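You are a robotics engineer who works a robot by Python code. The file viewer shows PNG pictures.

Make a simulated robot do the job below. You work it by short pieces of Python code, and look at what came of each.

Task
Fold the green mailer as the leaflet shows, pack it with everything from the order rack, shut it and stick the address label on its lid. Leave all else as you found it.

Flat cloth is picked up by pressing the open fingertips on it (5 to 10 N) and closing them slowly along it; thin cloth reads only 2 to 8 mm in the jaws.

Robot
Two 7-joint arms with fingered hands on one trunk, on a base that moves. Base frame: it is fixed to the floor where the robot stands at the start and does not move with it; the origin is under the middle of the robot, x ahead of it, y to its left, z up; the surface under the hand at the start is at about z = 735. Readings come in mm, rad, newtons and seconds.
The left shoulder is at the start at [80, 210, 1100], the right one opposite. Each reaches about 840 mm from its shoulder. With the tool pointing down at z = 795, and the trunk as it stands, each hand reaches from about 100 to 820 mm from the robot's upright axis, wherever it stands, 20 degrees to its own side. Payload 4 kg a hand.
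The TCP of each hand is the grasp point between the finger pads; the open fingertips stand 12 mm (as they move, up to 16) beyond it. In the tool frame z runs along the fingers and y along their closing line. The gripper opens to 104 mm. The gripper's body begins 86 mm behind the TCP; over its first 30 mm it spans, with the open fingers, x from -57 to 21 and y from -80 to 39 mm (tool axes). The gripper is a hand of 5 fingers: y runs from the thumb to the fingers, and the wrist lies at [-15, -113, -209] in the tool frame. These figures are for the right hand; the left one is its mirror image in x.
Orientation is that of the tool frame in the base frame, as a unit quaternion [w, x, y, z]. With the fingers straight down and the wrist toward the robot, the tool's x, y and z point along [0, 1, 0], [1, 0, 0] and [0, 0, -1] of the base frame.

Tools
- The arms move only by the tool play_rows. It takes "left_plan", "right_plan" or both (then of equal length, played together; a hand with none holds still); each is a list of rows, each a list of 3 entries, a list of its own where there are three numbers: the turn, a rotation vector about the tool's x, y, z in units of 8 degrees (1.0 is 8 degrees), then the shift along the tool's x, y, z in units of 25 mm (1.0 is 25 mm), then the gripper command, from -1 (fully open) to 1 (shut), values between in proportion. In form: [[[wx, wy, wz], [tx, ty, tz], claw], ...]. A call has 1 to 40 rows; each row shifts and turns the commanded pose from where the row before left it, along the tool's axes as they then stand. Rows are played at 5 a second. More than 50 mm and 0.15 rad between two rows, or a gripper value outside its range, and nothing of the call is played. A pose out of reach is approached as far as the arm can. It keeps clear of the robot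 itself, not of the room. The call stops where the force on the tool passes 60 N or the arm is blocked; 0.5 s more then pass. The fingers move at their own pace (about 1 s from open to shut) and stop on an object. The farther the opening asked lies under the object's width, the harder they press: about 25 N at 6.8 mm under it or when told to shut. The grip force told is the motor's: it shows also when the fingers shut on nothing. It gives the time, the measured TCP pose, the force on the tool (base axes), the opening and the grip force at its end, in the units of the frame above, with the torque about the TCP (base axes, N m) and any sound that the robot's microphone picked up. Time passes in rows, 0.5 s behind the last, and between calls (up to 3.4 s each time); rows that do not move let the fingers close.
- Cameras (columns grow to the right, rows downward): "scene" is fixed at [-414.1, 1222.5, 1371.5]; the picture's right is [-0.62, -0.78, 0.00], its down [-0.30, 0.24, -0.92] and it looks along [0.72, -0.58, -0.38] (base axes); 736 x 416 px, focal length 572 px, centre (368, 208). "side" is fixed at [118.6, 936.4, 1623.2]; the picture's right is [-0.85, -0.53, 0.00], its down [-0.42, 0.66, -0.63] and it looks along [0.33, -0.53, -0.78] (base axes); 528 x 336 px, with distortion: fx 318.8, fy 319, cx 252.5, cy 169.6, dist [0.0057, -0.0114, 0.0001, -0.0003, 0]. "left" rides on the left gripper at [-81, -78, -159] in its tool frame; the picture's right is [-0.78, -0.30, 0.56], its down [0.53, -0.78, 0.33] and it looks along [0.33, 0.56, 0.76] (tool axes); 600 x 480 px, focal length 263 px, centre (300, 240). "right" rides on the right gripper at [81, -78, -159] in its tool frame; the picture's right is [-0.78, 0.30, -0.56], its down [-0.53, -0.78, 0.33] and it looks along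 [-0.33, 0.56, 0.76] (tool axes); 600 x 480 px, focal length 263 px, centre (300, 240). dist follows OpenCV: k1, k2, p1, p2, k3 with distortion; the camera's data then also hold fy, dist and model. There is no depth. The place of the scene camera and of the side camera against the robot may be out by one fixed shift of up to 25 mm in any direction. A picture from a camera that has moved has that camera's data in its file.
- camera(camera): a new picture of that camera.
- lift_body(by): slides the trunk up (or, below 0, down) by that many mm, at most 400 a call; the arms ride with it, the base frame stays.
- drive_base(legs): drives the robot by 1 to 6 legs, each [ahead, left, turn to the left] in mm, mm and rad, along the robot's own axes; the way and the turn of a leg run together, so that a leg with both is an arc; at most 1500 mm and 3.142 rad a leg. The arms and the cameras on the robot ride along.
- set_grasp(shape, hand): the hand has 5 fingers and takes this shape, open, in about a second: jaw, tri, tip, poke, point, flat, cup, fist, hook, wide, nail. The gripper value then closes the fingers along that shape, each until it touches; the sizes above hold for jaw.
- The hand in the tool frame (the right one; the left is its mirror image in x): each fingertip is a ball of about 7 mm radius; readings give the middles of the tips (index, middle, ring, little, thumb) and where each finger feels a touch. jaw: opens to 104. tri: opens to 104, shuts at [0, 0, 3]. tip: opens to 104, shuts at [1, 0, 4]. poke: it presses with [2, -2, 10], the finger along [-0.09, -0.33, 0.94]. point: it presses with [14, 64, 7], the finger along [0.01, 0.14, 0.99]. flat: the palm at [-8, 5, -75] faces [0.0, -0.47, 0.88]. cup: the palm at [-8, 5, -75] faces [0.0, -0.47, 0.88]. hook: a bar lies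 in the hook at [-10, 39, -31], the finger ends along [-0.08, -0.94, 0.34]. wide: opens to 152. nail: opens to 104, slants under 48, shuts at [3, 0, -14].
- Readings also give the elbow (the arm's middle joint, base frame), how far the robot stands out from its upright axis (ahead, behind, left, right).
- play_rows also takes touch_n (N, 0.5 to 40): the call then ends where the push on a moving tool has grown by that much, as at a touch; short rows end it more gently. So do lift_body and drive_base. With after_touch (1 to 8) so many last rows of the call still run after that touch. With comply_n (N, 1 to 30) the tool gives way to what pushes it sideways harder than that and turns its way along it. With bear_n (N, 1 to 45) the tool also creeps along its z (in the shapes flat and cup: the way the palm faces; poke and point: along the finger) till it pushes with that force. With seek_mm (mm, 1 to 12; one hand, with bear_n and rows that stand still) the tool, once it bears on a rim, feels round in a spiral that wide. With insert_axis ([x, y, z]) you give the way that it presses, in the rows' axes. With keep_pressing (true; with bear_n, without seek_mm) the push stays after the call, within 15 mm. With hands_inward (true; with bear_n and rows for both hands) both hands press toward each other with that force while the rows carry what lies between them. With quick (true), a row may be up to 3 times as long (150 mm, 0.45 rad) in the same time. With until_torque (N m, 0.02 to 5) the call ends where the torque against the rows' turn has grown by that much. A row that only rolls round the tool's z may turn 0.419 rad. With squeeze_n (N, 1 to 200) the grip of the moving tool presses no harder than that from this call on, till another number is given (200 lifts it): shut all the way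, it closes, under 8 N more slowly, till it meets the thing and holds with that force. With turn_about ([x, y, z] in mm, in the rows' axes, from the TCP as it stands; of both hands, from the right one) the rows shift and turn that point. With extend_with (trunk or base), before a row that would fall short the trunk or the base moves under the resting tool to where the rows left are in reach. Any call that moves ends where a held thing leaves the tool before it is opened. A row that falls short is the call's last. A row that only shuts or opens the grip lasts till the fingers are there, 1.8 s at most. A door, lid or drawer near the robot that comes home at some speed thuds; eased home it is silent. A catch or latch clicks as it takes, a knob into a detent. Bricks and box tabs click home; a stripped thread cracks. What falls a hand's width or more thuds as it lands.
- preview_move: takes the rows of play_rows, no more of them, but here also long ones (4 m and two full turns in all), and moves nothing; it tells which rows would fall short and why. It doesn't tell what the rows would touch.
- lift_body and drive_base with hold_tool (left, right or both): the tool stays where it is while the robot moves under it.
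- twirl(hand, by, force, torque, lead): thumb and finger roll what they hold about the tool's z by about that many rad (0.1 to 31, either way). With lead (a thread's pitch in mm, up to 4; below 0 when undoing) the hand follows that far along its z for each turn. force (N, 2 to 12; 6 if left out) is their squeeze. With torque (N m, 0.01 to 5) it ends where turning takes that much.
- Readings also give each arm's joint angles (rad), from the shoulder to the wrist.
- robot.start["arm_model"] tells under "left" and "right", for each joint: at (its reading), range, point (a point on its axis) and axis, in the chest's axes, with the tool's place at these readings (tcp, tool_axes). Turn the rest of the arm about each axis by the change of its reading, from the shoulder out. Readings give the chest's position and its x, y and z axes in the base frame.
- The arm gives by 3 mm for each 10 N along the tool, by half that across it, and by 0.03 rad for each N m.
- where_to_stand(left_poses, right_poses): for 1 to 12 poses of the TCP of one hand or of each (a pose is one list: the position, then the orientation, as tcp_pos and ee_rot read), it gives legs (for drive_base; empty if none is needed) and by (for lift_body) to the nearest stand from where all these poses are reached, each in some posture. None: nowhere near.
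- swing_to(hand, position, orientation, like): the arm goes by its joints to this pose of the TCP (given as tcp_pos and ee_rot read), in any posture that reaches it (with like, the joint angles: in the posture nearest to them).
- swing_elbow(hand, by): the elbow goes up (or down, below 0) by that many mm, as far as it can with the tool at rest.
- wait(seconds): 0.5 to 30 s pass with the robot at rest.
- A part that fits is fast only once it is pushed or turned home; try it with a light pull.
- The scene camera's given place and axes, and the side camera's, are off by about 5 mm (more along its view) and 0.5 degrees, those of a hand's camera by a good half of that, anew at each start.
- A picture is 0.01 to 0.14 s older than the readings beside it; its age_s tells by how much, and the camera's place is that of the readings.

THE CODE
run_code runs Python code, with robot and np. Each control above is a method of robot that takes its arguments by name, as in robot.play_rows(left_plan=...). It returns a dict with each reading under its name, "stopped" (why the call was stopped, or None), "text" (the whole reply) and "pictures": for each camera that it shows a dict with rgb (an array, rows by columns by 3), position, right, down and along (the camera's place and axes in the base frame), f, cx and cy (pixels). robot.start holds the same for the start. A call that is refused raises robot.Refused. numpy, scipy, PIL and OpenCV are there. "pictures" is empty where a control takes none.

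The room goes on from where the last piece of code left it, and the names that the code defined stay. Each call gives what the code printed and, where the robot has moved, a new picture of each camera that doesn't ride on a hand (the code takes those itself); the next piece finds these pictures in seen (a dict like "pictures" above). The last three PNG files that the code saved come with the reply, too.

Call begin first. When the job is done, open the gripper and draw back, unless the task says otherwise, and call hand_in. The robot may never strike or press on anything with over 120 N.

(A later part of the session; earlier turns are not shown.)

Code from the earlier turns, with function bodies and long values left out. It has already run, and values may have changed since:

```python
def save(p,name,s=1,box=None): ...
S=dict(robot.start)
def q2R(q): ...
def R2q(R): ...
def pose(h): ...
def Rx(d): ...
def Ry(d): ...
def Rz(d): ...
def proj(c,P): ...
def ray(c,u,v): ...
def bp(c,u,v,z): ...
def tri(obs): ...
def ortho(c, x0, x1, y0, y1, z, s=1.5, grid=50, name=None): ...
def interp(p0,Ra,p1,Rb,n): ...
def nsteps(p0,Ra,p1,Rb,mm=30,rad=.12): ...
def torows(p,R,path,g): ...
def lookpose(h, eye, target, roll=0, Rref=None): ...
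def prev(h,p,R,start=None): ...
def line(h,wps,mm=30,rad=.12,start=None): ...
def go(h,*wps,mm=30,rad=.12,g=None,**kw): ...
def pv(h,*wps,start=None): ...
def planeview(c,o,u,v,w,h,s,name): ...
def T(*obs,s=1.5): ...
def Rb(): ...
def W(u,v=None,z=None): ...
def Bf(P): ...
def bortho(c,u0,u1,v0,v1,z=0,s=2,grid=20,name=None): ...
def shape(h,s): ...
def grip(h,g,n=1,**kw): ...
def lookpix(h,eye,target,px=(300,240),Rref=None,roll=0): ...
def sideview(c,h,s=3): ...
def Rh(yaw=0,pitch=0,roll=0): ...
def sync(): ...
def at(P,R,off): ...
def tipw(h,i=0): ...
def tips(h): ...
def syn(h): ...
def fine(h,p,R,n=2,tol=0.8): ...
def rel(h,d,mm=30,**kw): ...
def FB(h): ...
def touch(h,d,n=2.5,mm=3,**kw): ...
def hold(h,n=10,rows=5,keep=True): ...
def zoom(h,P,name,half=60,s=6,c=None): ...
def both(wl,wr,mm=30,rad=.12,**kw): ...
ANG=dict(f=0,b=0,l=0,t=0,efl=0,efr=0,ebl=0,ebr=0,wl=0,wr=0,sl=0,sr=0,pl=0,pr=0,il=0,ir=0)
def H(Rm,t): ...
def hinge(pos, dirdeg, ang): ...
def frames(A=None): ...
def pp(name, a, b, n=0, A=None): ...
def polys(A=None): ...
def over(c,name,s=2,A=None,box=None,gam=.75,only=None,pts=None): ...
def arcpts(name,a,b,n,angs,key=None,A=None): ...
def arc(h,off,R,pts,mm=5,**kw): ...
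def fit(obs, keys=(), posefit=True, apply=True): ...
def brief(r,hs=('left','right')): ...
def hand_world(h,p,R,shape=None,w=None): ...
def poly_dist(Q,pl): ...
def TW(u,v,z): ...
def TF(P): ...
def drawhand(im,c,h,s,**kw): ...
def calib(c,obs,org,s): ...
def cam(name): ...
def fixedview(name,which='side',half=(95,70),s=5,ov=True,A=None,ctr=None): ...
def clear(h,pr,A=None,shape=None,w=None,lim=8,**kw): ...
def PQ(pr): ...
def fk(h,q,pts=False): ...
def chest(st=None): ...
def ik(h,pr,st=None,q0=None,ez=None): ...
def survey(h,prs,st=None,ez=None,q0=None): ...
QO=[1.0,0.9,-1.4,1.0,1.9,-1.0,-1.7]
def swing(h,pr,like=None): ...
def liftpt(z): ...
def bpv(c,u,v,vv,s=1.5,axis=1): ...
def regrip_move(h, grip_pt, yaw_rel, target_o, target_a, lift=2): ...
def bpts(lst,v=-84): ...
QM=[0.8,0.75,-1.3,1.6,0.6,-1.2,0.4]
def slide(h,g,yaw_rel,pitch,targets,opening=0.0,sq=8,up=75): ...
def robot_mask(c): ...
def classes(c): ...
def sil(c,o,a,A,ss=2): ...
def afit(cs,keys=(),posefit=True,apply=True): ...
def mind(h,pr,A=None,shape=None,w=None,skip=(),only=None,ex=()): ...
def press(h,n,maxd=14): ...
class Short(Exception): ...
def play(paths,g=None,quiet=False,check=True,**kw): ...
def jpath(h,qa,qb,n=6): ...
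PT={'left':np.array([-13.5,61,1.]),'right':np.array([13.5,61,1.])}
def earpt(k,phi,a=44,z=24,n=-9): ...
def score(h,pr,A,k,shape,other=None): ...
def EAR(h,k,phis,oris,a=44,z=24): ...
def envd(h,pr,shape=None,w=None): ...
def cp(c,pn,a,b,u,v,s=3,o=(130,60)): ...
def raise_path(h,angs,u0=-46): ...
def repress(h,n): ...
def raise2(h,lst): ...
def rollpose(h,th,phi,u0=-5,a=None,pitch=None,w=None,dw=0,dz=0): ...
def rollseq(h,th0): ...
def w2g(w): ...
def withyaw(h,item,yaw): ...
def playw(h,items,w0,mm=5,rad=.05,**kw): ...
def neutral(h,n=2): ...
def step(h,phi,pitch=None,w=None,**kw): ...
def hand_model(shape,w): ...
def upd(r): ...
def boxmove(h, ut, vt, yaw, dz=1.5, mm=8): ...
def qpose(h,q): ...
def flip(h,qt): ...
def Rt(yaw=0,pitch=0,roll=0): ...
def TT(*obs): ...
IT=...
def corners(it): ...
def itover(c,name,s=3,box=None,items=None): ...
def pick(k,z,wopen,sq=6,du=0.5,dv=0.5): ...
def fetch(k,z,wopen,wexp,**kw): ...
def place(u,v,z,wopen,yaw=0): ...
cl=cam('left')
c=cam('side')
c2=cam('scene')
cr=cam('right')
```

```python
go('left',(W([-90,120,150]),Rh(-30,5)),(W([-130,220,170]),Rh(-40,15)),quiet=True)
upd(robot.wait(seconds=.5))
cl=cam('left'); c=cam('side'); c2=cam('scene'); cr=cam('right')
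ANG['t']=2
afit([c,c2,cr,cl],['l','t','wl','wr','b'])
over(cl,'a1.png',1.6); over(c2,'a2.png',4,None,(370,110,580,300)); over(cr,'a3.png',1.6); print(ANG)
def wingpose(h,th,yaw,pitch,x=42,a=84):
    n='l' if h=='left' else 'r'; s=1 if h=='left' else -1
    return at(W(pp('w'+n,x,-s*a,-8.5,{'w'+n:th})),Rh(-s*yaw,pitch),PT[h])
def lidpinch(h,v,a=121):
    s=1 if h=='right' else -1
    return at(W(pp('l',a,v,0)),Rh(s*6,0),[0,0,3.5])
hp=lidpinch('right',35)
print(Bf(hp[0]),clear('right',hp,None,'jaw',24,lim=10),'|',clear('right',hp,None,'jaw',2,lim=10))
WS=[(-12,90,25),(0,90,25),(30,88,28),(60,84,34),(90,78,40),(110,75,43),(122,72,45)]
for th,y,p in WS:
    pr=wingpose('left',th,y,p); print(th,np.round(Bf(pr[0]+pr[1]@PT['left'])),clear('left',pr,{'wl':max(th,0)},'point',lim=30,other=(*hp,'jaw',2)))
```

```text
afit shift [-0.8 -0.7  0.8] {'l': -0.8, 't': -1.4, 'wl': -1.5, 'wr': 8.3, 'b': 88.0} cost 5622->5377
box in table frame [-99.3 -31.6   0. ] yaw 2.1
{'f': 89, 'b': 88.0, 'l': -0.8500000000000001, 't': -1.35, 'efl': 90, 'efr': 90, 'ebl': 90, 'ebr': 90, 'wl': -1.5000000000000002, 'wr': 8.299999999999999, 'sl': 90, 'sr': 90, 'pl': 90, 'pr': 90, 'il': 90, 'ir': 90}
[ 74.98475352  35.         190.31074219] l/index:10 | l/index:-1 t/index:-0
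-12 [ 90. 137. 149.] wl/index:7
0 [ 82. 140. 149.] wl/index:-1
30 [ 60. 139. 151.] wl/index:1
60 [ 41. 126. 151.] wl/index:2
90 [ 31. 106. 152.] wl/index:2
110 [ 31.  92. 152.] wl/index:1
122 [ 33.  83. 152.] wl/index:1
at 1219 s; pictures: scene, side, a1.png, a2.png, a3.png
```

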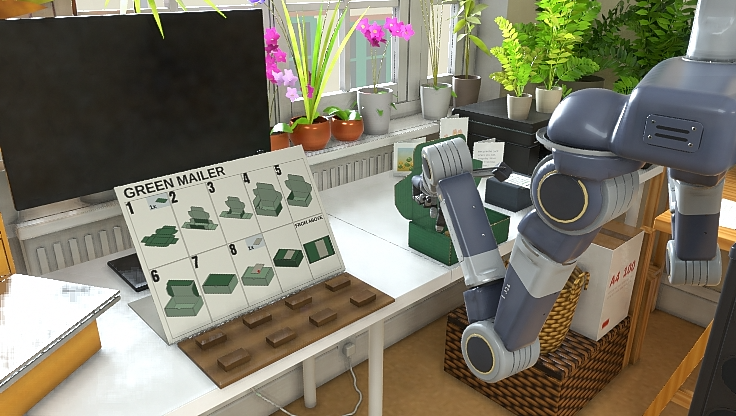

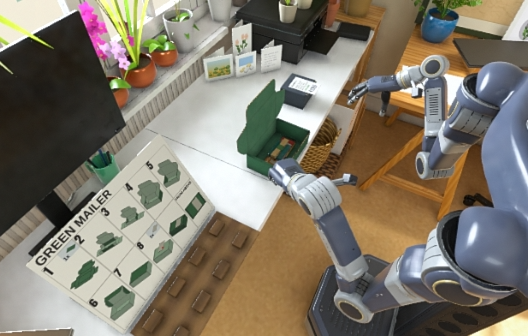

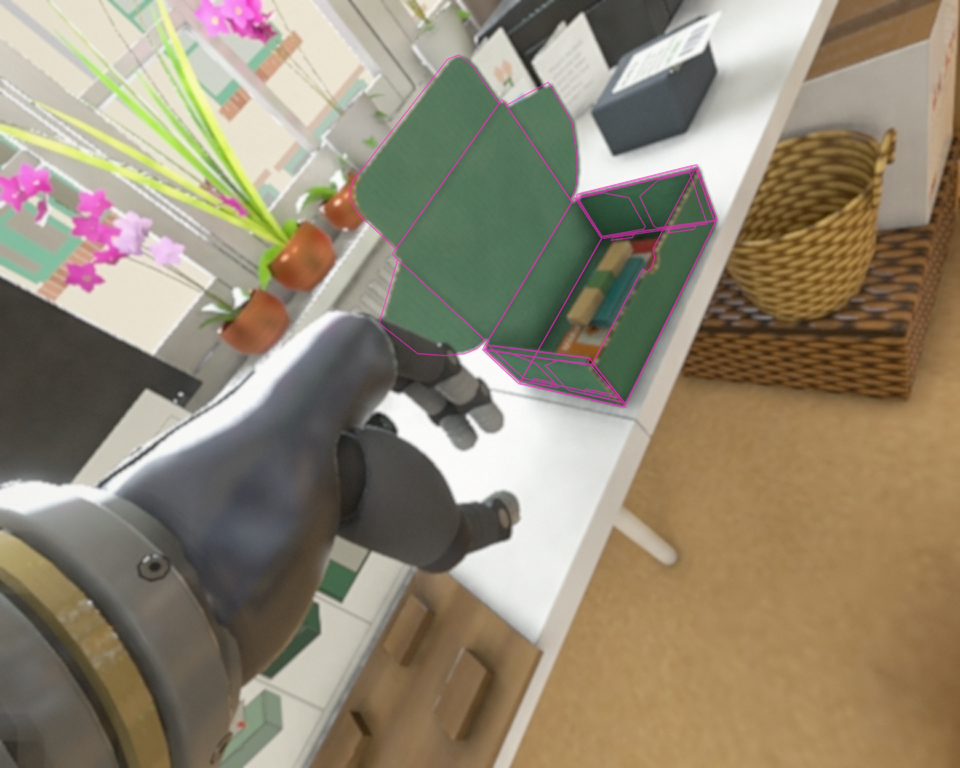

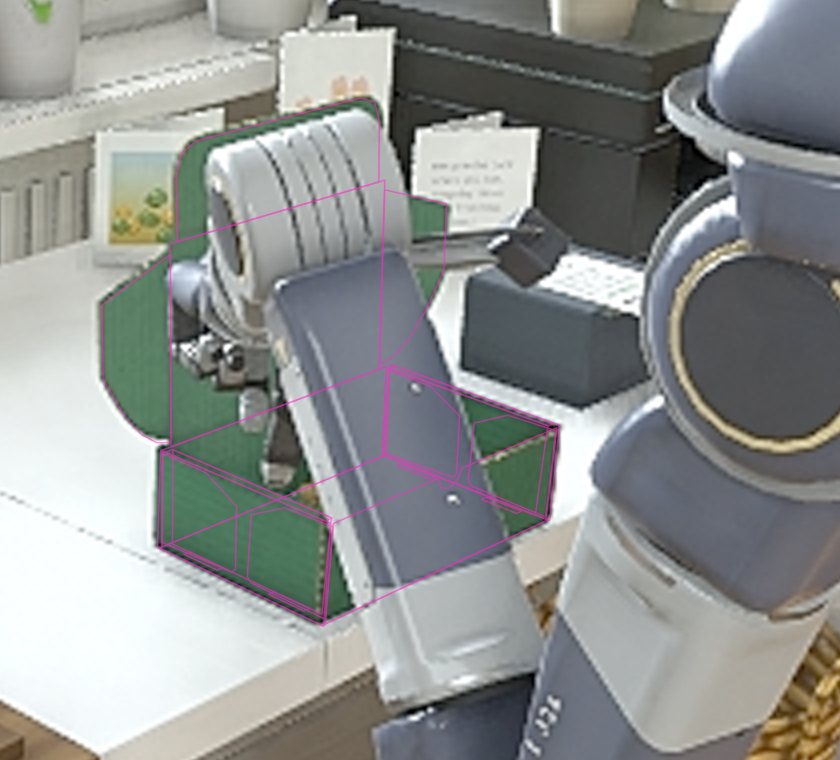

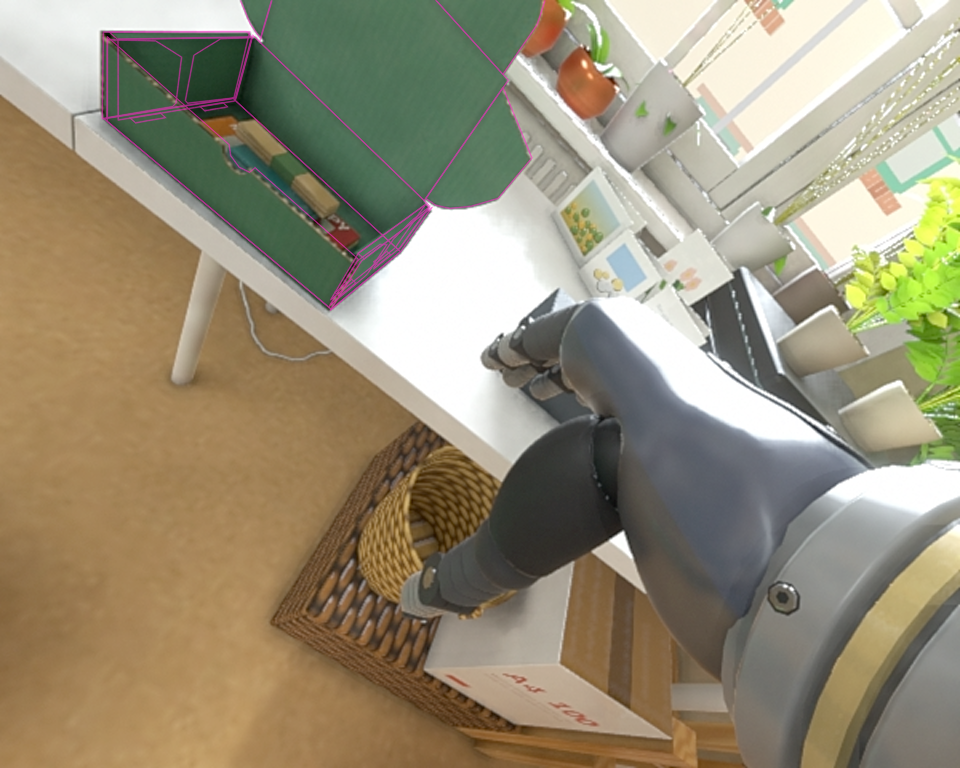

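```python
hp_up=(hp[0]+[0,0,85],hp[1])
lp_=[wingpose('left',*w) for w in (WS[0],WS[3],WS[-1])]
for st in [(-20,330,.07,1200),(-30,330,.07,1240),(-60,330,.07,1180)]:
    print(st); survey('right',[hp_up,hp],st,q0=QM); survey('left',lp_,st,q0=QO)
print(S['stands out'],S['robot x, y, heading'])
```

```text
(-20, 330, 0.07, 1200)
   right err 0 q [ 0.48  1.12 -1.08  1.77  0.63 -1.69  0.81] elbow [ 312.    3. 1062.] sw 350
   right err 0 q [ 0.56  0.94 -1.25  1.74  0.47 -1.5   0.81] elbow [ 276.   -4. 1018.] sw 355
   left err 0 q [ 0.48  1.05 -1.28  0.74  2.13 -1.29 -1.65] elbow [ 256.  694. 1048.] sw 544
   left err 0 q [ 0.74  0.83 -1.34  1.09  2.09 -1.15 -1.6 ] elbow [182. 716. 995.] sw 492
   left err 0 q [ 0.87  0.54 -1.36  1.25  2.06 -0.92 -1.67] elbow [119. 678. 942.] sw 463
(-30, 330, 0.07, 1240)
   right err 0 q [ 0.5   1.03 -1.13  1.73  0.55 -1.59  0.79] elbow [ 287.    3. 1079.] sw 359
   right err 0 q [ 0.57  0.86 -1.29  1.67  0.4  -1.39  0.79] elbow [ 251.    0. 1040.] sw 374
   left err 0 q [ 0.36  1.03 -1.24  0.52  2.15 -1.32 -1.79] elbow [ 258.  667. 1081.] sw 569
   left err 0 q [ 0.64  0.8  -1.28  0.91  2.11 -1.18 -1.73] elbow [ 183.  697. 1028.] sw 521
   left err 0 q [ 0.75  0.52 -1.26  1.07  2.12 -0.97 -1.82] elbow [121. 663. 978.] sw 496
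(-60, 330, 0.07, 1180)
   right err 0 q [ 0.44  1.22 -1.04  1.6   0.7  -1.63  0.75] elbow [ 288.    9. 1068.] sw 389
   right err 0 q [ 0.5   1.04 -1.18  1.6   0.55 -1.46  0.76] elbow [ 259.    3. 1022.] sw 390
   left err 0 q [ 0.31  1.16 -1.21  0.46  2.17 -1.38 -1.71] elbow [ 251.  661. 1054.] sw 575
   left err 0 q [ 0.6   0.92 -1.24  0.93  2.14 -1.19 -1.61] elbow [179. 704. 995.] sw 518
   left err 0 q [ 0.7   0.65 -1.23  1.14  2.12 -0.92 -1.65] elbow [119. 680. 938.] sw 483
[490.0, 270.0, 275.0, 487.0] [-134.1, 373.6, 0.078]
at 1219 s; pictures: none, as the robot has not moved
```

```python
rel('left',[-30,40,0],quiet=True)
upd(robot.lift_body(by=85)); sync()
def driveto(x,y,hold=None):
    x0,y0,a=S['robot x, y, heading']; d=np.array([x-x0,y-y0]); f=d@[np.cos(a),np.sin(a)]; l=d@[-np.sin(a),np.cos(a)]
    kw={} if hold is None else {'hold_tool':hold}
    r=upd(robot.drive_base(legs=[[float(f),float(l),0]],**kw)); sync(); print(S['robot x, y, heading'],S['chest position'],r['stopped'])
driveto(-20,330)
tips('left'); tips('right')
grip('right',w2g(30),3); shape('left','point')
pv('right',(W([-20,-80,300]),Rh(8,0)),hp_up)
go('right',(W([-20,-80,300]),Rh(8,0)),(hp_up[0]+[0,0,5],hp[1]))
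upd(robot.wait(seconds=.5))
cl=cam('left'); c=cam('side'); c2=cam('scene'); cr=cam('right')
afit([c,c2,cr,cl],['l','t'])
over(cr,'a1.png',1.6); over(c,'a2.png',4,None,(190,40,390,220)); tips('right')
```

```text
[-23.8, 330.3, 0.079] [-19.9, 326.6, 1199.0] None
left tips B: [[-37.5, 191.7, 254.8], [-25.3, 205.3, 255.0], [-47.3, 245.5, 304.2], [-41.0, 255.5, 311.1], [-62.5, 225.8, 245.3]] elbow [109.2, 558.8, 907.1] q [0.101, 0.291, -0.113, 2.234, 0.595, -1.719, -0.386]
right tips B: [[-50.3, -261.3, 242.6], [-46.8, -278.7, 240.7], [-42.9, -295.0, 245.5], [-46.3, -310.4, 263.4], [-163.4, -286.4, 224.1]] elbow [72.6, 31.7, 916.2] q [1.569, 0.372, -0.508, 2.136, 0.974, -1.843, -0.59]
7 every row is in reach
t=1232 stop= | right F=[0.2, 0.1, -0.1] w=32.0 ff=0.0
  err right [-1.4 -1.  -3. ] [-0.003  0.003 -0.002]
afit shift [-1.2  0.  -0.4] {'l': -0.5, 't': 1.3} cost 5988->5235
box in table frame [-100.5  -31.5    0. ] yaw 1.7
right tips B: [[95.0, 42.8, 273.3], [97.4, 25.1, 273.1], [98.9, 9.7, 275.6], [103.5, -5.9, 289.3], [50.4, 31.9, 275.4]] elbow [315.3, -7.4, 1076.8] q [0.518, 1.182, -1.122, 1.785, 0.693, -1.679, 0.866]
at 1233 s; pictures: scene, side, a1.png, a2.png
```

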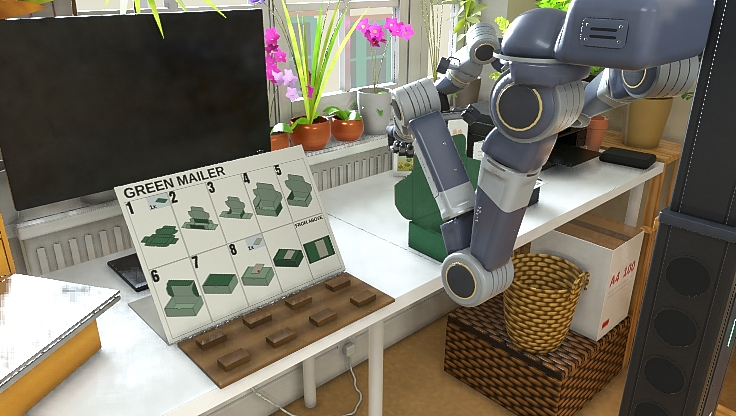

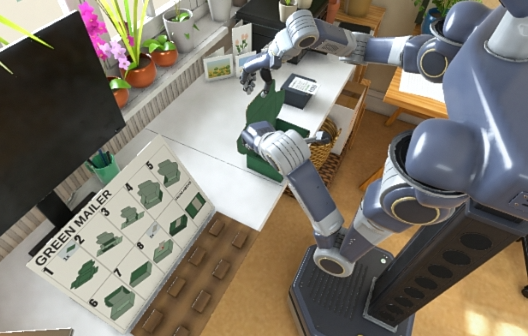

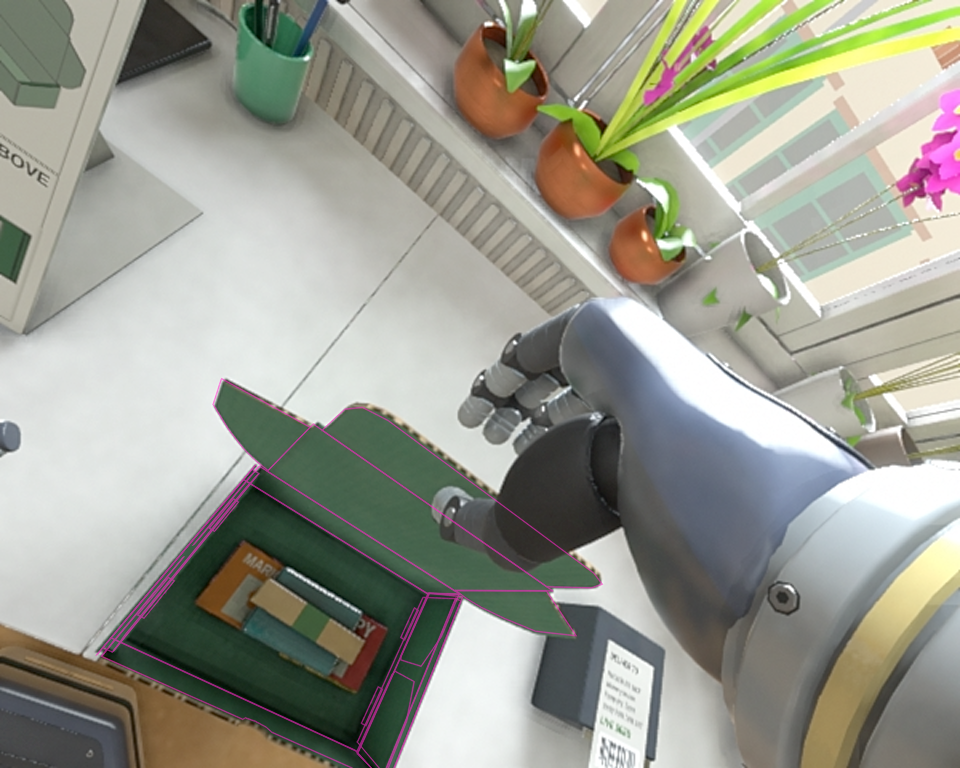

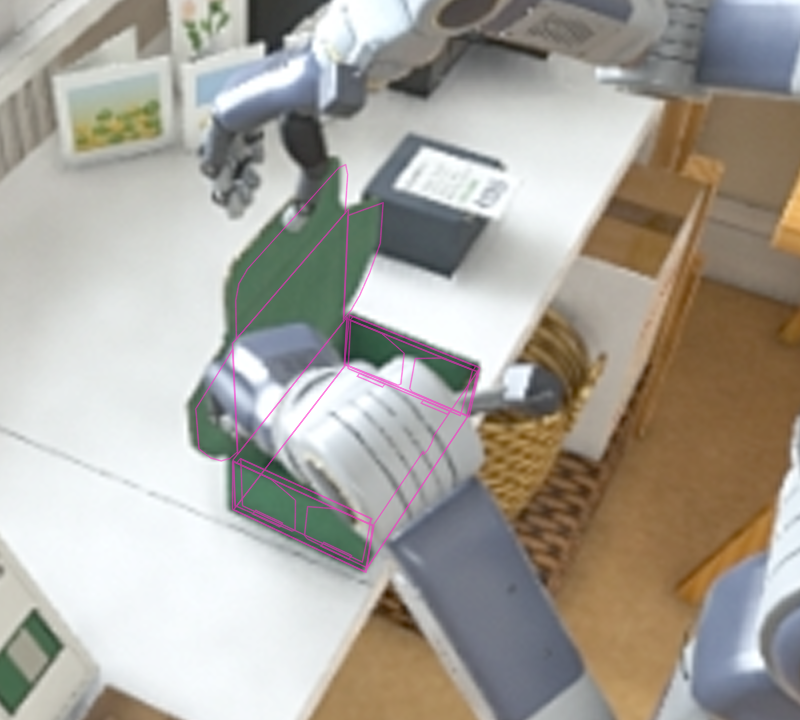

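```python
hp=lidpinch('right',35)
fine('right',hp[0]+[0,0,80],hp[1])
r=go('right',hp,mm=8,touch_n=2.5,quiet=True); fine('right',*hp,n=1); tips('right')
r=grip('right',1.0,5,squeeze_n=22); brief(r,['right']); tips('right'); syn('right')
rel('right',[0,0,-2.5],mm=1,quiet=True); print(FB('right'))
w0=wingpose('left',-22,90,25); w_up=(w0[0]+Rb()@[0,45,50],w0[1]); w_up2=(w0[0]+Rb()@[-60,50,80],Rh(-70,22))
for p_ in (w_up2,w_up,w0): print(clear('left',p_,None,'point',lim=40,other=(*hp,'jaw',2)))
pv('left',w_up2,w_up,w0)
go('left',w_up2,w_up,mm=25); upd(robot.wait(seconds=.5))
cl=cam('left'); c=cam('side'); c2=cam('scene'); cr=cam('right')
afit([c,c2,cr,cl],['l','wl'])
over(cr,'a1.png',1.6); over(cl,'a2.png',1.6); tips('left')
```

```text
right tips B: [[93.5, 44.4, 185.0], [95.8, 26.8, 184.8], [97.3, 11.3, 187.3], [101.9, -4.2, 201.0], [48.9, 33.6, 186.7]] elbow [282.1, -12.0, 1028.8] q [0.599, 0.981, -1.306, 1.772, 0.499, -1.489, 0.871]
t=1241 stop= | right F=[-0.9, 0.6, -0.3] w=0.3 ff=21.7
  | right_touch: [[13.1, -1.2, 2.2], [-10.4, -2.9, 3.9], [-28.0, -5.1, 0.1], -, [3.2, -5.6, 2.4]]
right tips B: [[74.7, 48.7, 185.4], [75.6, 25.7, 185.4], [75.8, 9.1, 189.0], [79.2, -5.8, 201.3], [63.5, 38.1, 185.9]] elbow [282.1, -12.0, 1028.8] q [0.597, 0.983, -1.306, 1.772, 0.499, -1.489, 0.871]
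[-0.3 -0.8  3.2]

wl/index:36
wl/index:12 LEAFLET/wrist:27 l/index:36
7 every row is in reach
t=1244 stop= | left F=[-0.2, 0.4, 0.4] w=95.9 ff=0.1
  | right_touch: [[6.2, -0.4, 2.8], [-11.0, -3.0, 2.6], [-26.9, -4.8, -0.1], -, [0.6, -4.1, 1.7]]
  err left [-0.1  0.5 -1.2] [-0.003  0.    -0.001]
afit shift [-3.6  4.9 -3.2] {'l': -0.0, 'wl': 3.8} cost 9069->5998
box in table frame [-103.9  -26.6    0. ] yaw -1.4
left tips B: [[90.2, 180.9, 196.5], [108.6, 268.9, 218.4], [122.9, 275.3, 223.5], [134.2, 277.5, 227.0], [83.9, 220.6, 207.4]] elbow [257.4, 603.7, 998.1] q [0.194, 0.908, -0.089, 0.764, 1.166, -1.777, -1.569]
at 1245 s; pictures: scene, side, a1.png, a2.png
```

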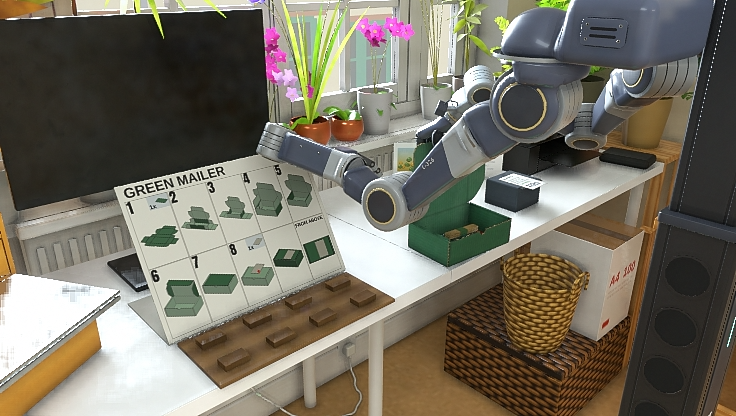

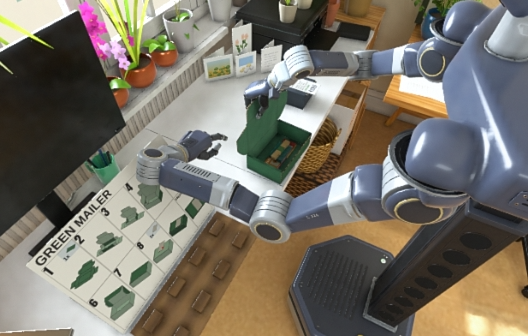

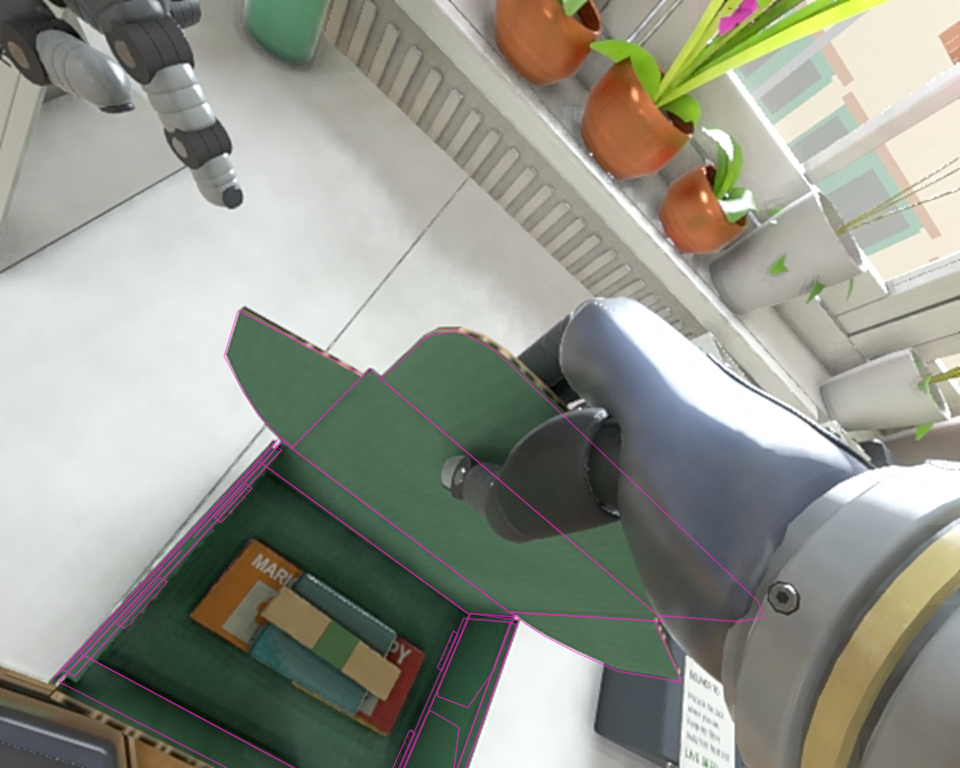

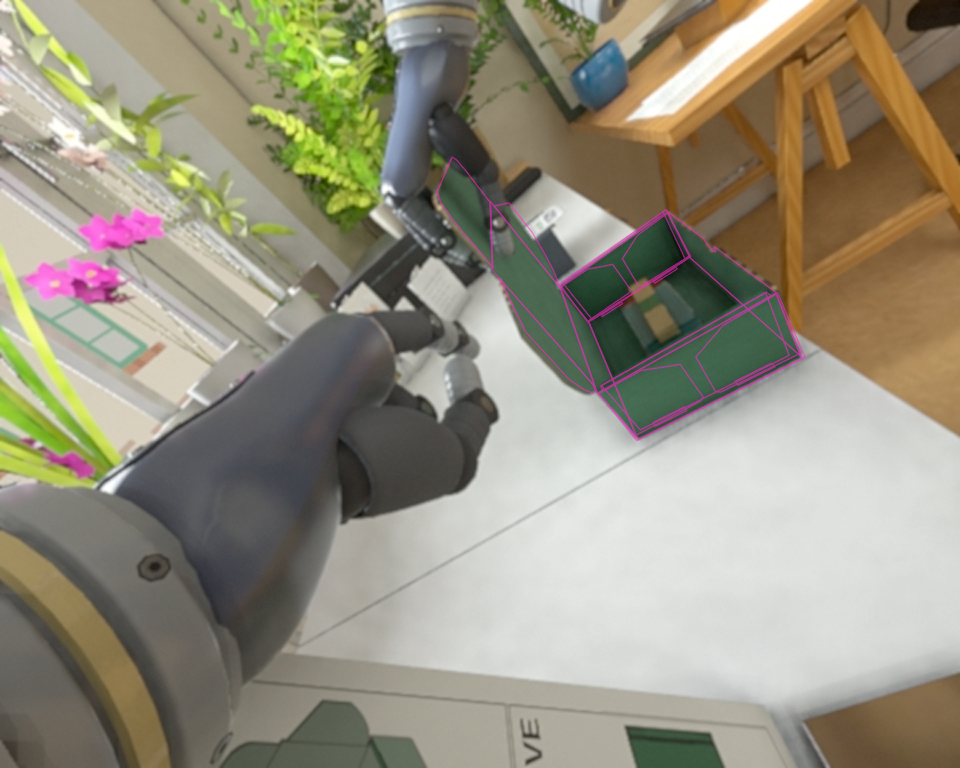

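```python
rel('right',[0,0,-1.5],mm=1,quiet=True); print(FB('right'))
w0=wingpose('left',-16,86,22)
print(clear('left',w0,None,'point',lim=40,other=(*pose('right'),'jaw',2)))
go('left',w0,mm=10,quiet=True); fine('left',*w0,n=1); tips('left')
def wingpath(h,ths):
    return [wingpose(h,t,np.interp(t,[-16,30,60,90,122],[86,86,84,78,72]),np.interp(t,[-16,0,30,60,90,122],[22,24,28,34,40,45])) for t in ths]
r=play({'left':line('left',wingpath('left',range(-8,73,8)),mm=4,rad=.04)}); print(FB('right'))
ANG['wl']=72
cl=cam('left'); c=cam('side'); c2=cam('scene'); cr=cam('right')
afit([c,c2,cr,cl],['l','wl'])
over(cr,'a1.png',1.6); over(cl,'a2.png',1.6); tips('left')
```

```text
[-0.3 -1.6  6. ]
wl/index:12 LEAFLET/wrist:35 l/index:36
left tips B: [[93.6, 136.3, 148.5], [110.6, 223.2, 175.6], [124.8, 229.5, 181.1], [136.0, 231.7, 184.7], [86.7, 175.3, 161.8]] elbow [251.0, 586.4, 987.5] q [0.106, 0.852, -0.119, 0.754, 1.117, -1.641, -1.578]
t=1252 stop= | left F=[0.7, 0.7, -0.7] w=0.0 ff=0.0
  | left_touch: [[-19.8, 67.6, 5.0], -, -, -, -]
  | right_touch: [[6.1, 0.4, 2.8], [-11.4, -1.6, 3.8], [-26.7, -4.7, -0.1], -, [-1.4, -3.6, 3.7]]
  err left [-0.9  0.9  1.5] [-0.003  0.006  0.005]
[0.  0.  5.1]
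afit shift [-1.8 -1.5  1.5] {'l': -1.2, 'wl': 70.6} cost 9291->7801
box in table frame [-105.9  -27.9    0. ] yaw 0.1
left tips B: [[37.9, 121.3, 151.5], [51.5, 213.3, 155.7], [65.2, 221.6, 159.5], [76.2, 225.3, 162.6], [30.5, 162.1, 154.2]] elbow [172.2, 565.9, 928.3] q [0.115, 0.522, -0.005, 1.056, 1.286, -1.635, -1.578]
at 1253 s; pictures: scene, side, a1.png, a2.png
```

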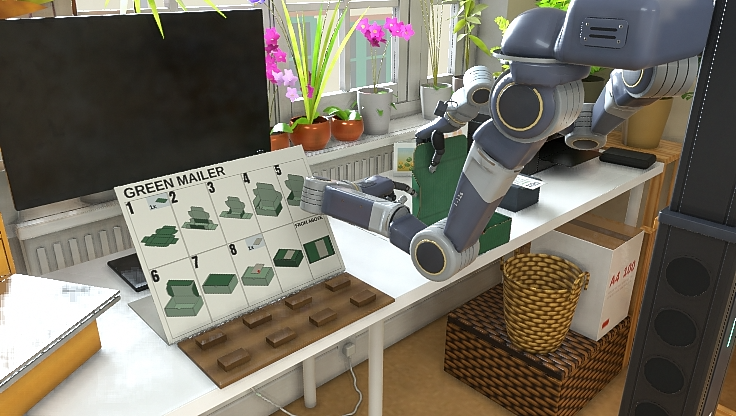

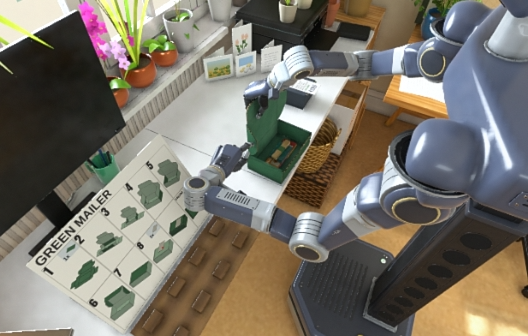

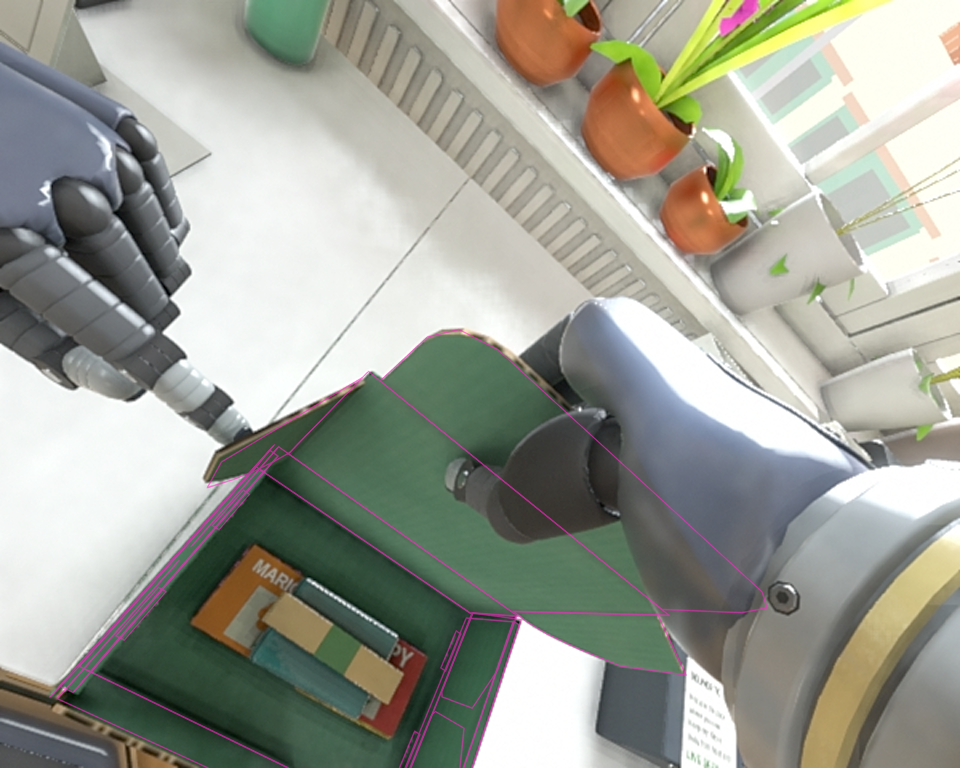

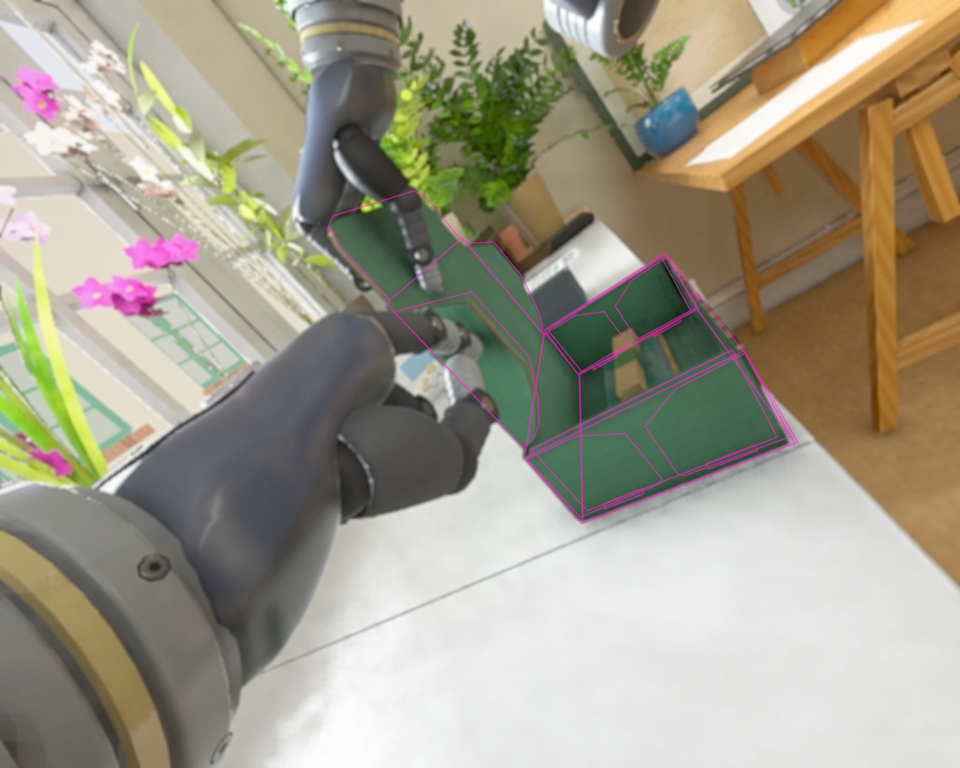

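```python
r=play({'left':line('left',wingpath('left',range(80,121,8)),mm=4,rad=.04)}); print(FB('right'))
ANG['wl']=120
cl=cam('left'); cr=cam('right')
over(cr,'a1.png',1.6)
r=play({'left':line('left',wingpath('left',range(112,55,-8)),mm=6,rad=.05)},quiet=True)
rel('left',[0,30,10],quiet=True); upd(robot.wait(seconds=.5))
ANG['wl']=79
cl=cam('left'); c=cam('side'); c2=cam('scene'); cr=cam('right')
afit([c,c2,cr,cl],['l','wl'])
over(cr,'a2.png',1.6)
```

```text
t=1256 stop= | left F=[-1.5, 1.1, 0.7] w=0.0 ff=0.0
  | left_touch: [[-11.1, 69.7, 6.0], -, -, -, -]
  | right_touch: [[6.6, -0.1, 3.1], [-9.3, -2.1, 2.8], [-25.5, -4.6, 0.6], -, [-1.5, -3.3, 2.6]]
  err left [-0.6  0.   1.3] [ 0.001  0.005 -0.002]
[ 0.6 -0.7  4.8]
afit shift [-1.5 -0.4  0. ] {'l': -1.9, 'wl': 83.5} cost 6888->6563
box in table frame [-107.4  -28.1    0. ] yaw 0.1
at 1261 s; pictures: scene, side, a1.png, a2.png
```

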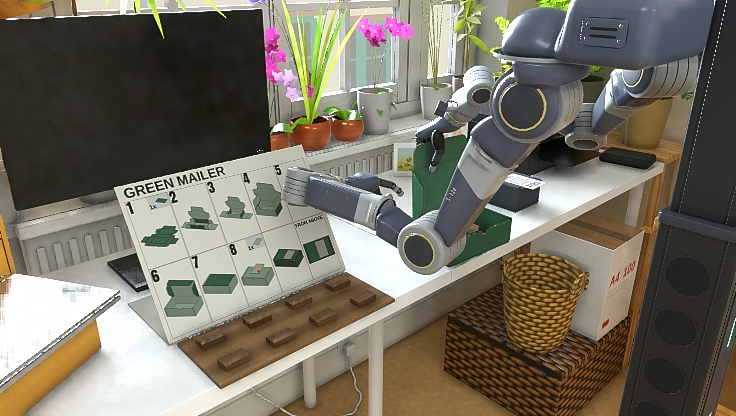

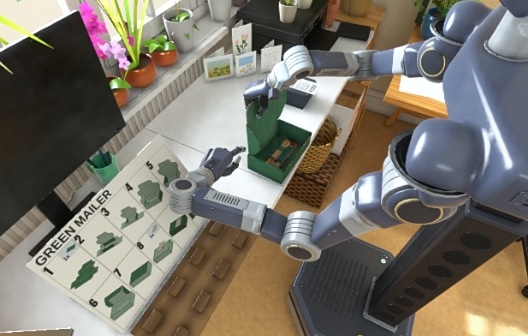

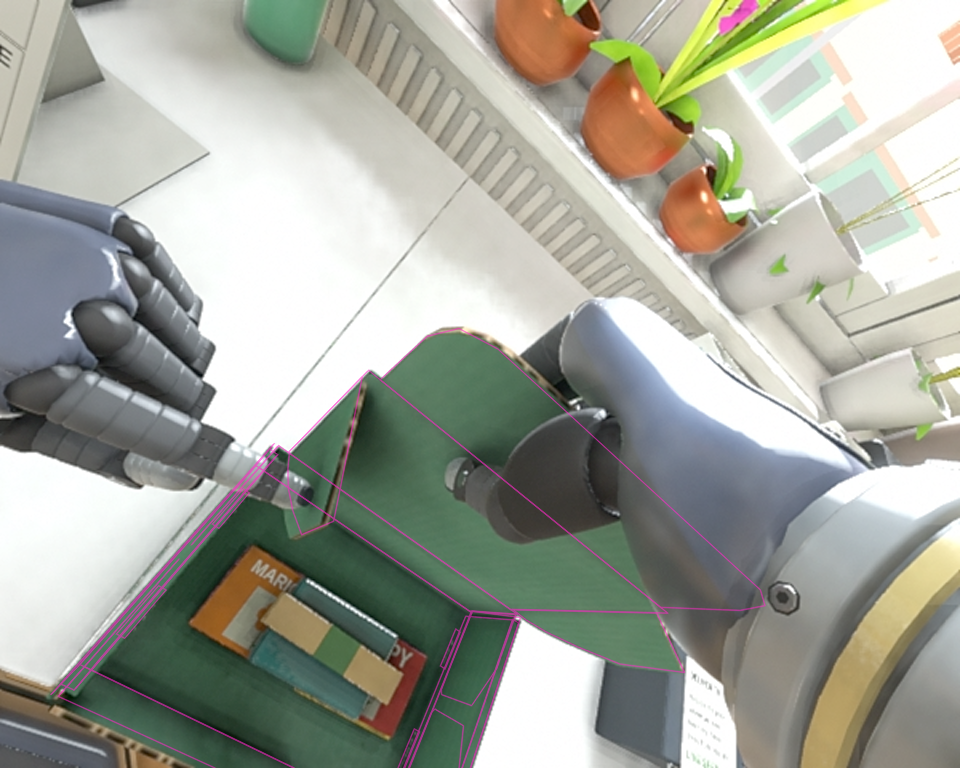

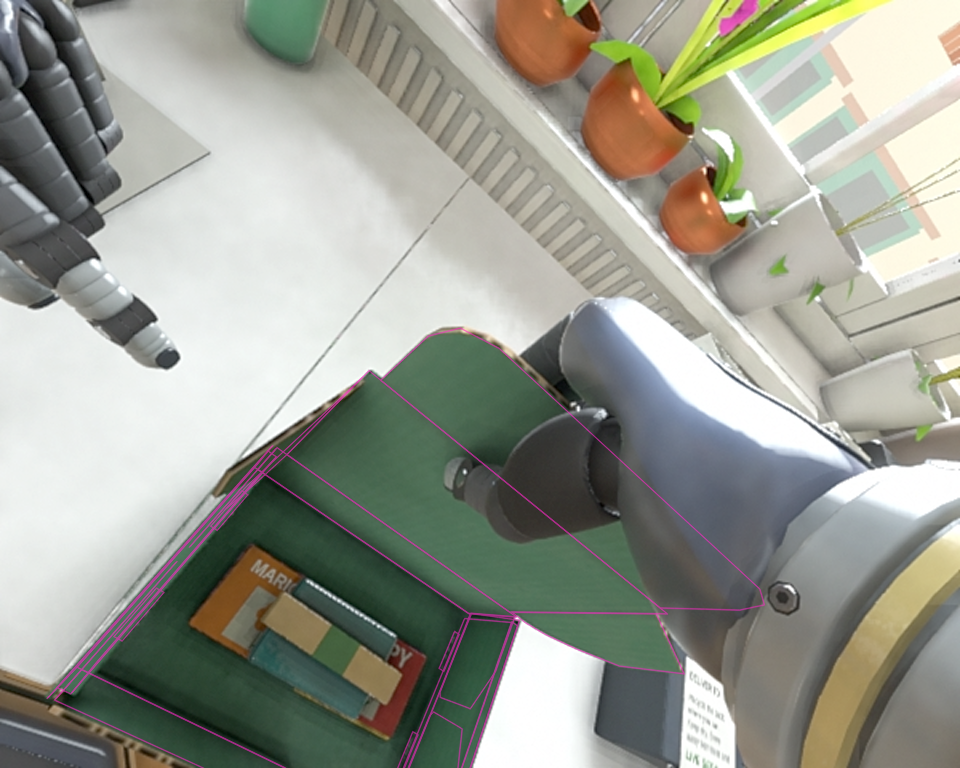

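```python
ANG['wl']=78
rel('right',[0,0,3.5],mm=1.5,quiet=True)
for w in (6,14,30): grip('right',w2g(w),2,squeeze_n=200)
syn('right'); rel('right',[0,0,95],mm=12,quiet=True)
go('right',(W([0,-110,300]),Rh(20,5)),(W([-60,-150,260]),Rh(45,15)),quiet=True)
go('left',(W([-20,200,260]),Rh(-50,20)),(W([-50,160,290]),Rh(-20,5)),quiet=True)
upd(robot.wait(seconds=.5))
ANG['l']=0
cl=cam('left'); c=cam('side'); c2=cam('scene'); cr=cam('right')
afit([c,c2,cr,cl],['l','wl','wr','t'])
over(cr,'a1.png',1.6); over(cl,'a2.png',1.6)
hp=lidpinch('left',-35); hp_up=(hp[0]+[0,0,85],hp[1])
def wingpath(h,ths):
    return [wingpose(h,t,np.interp(t,[-16,30,60,90,122],[86,86,84,78,72]),np.interp(t,[-16,0,30,60,90,122],[22,24,28,34,40,45])) for t in ths]
rp_=wingpath('right',[-12,60,120])
for st in [(-20,190,.07,1200),(-20,160,.07,1200)]:
    print(st); survey('left',[hp_up,hp],st,q0=QM); survey('right',rp_,st,q0=QO)
for p_,t in zip(rp_,[0,60,120]): print(clear('right',p_,{'wr':t},'point',lim=30,other=(*hp,'jaw',2)))
```

```text
afit shift [3. 0. 0.] {'l': -0.7, 'wl': 81.8, 'wr': 9.0, 't': 4.2} cost 4953->4006
box in table frame [-104.4  -28.3    0. ] yaw 0.1
(-20, 190, 0.07, 1200)
   left err 0 q [ 0.15  1.2  -1.09  1.58  0.61 -1.65  0.91] elbow [ 311.  482. 1084.] sw 395
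   left err 0 q [ 0.2   1.03 -1.22  1.55  0.47 -1.48  0.94] elbow [ 285.  490. 1041.] sw 400
   right err 0 q [ 0.84  1.03 -1.35  0.95  2.07 -1.31 -1.58] elbow [ 244. -208. 1043.] sw 516
   right err 0 q [ 1.04  0.84 -1.37  1.12  2.1  -1.3  -1.65] elbow [ 183. -208.  997.] sw 488
   right err 0 q [ 1.25  0.56 -1.44  1.29  2.05 -1.11 -1.68] elbow [ 118. -168.  945.] sw 455
(-20, 160, 0.07, 1200)
   left err 0 q [ 0.24  1.18 -1.09  1.63  0.62 -1.65  0.87] elbow [ 301.  475. 1078.] sw 383
   left err 0 q [ 0.3   1.01 -1.23  1.61  0.48 -1.47  0.89] elbow [ 272.  482. 1035.] sw 387
   right err 0 q [ 0.81  1.02 -1.36  0.99  2.05 -1.25 -1.54] elbow [ 250. -230. 1040.] sw 509
   right err 0 q [ 1.01  0.82 -1.39  1.16  2.08 -1.23 -1.61] elbow [ 188. -231.  993.] sw 480
   right err 0 q [ 1.2   0.54 -1.46  1.32  2.04 -1.03 -1.66] elbow [ 122. -191.  941.] sw 449
wr/index:6
wr/index:1
wr/index:1
at 1273 s; pictures: scene, side, a1.png, a2.png
```

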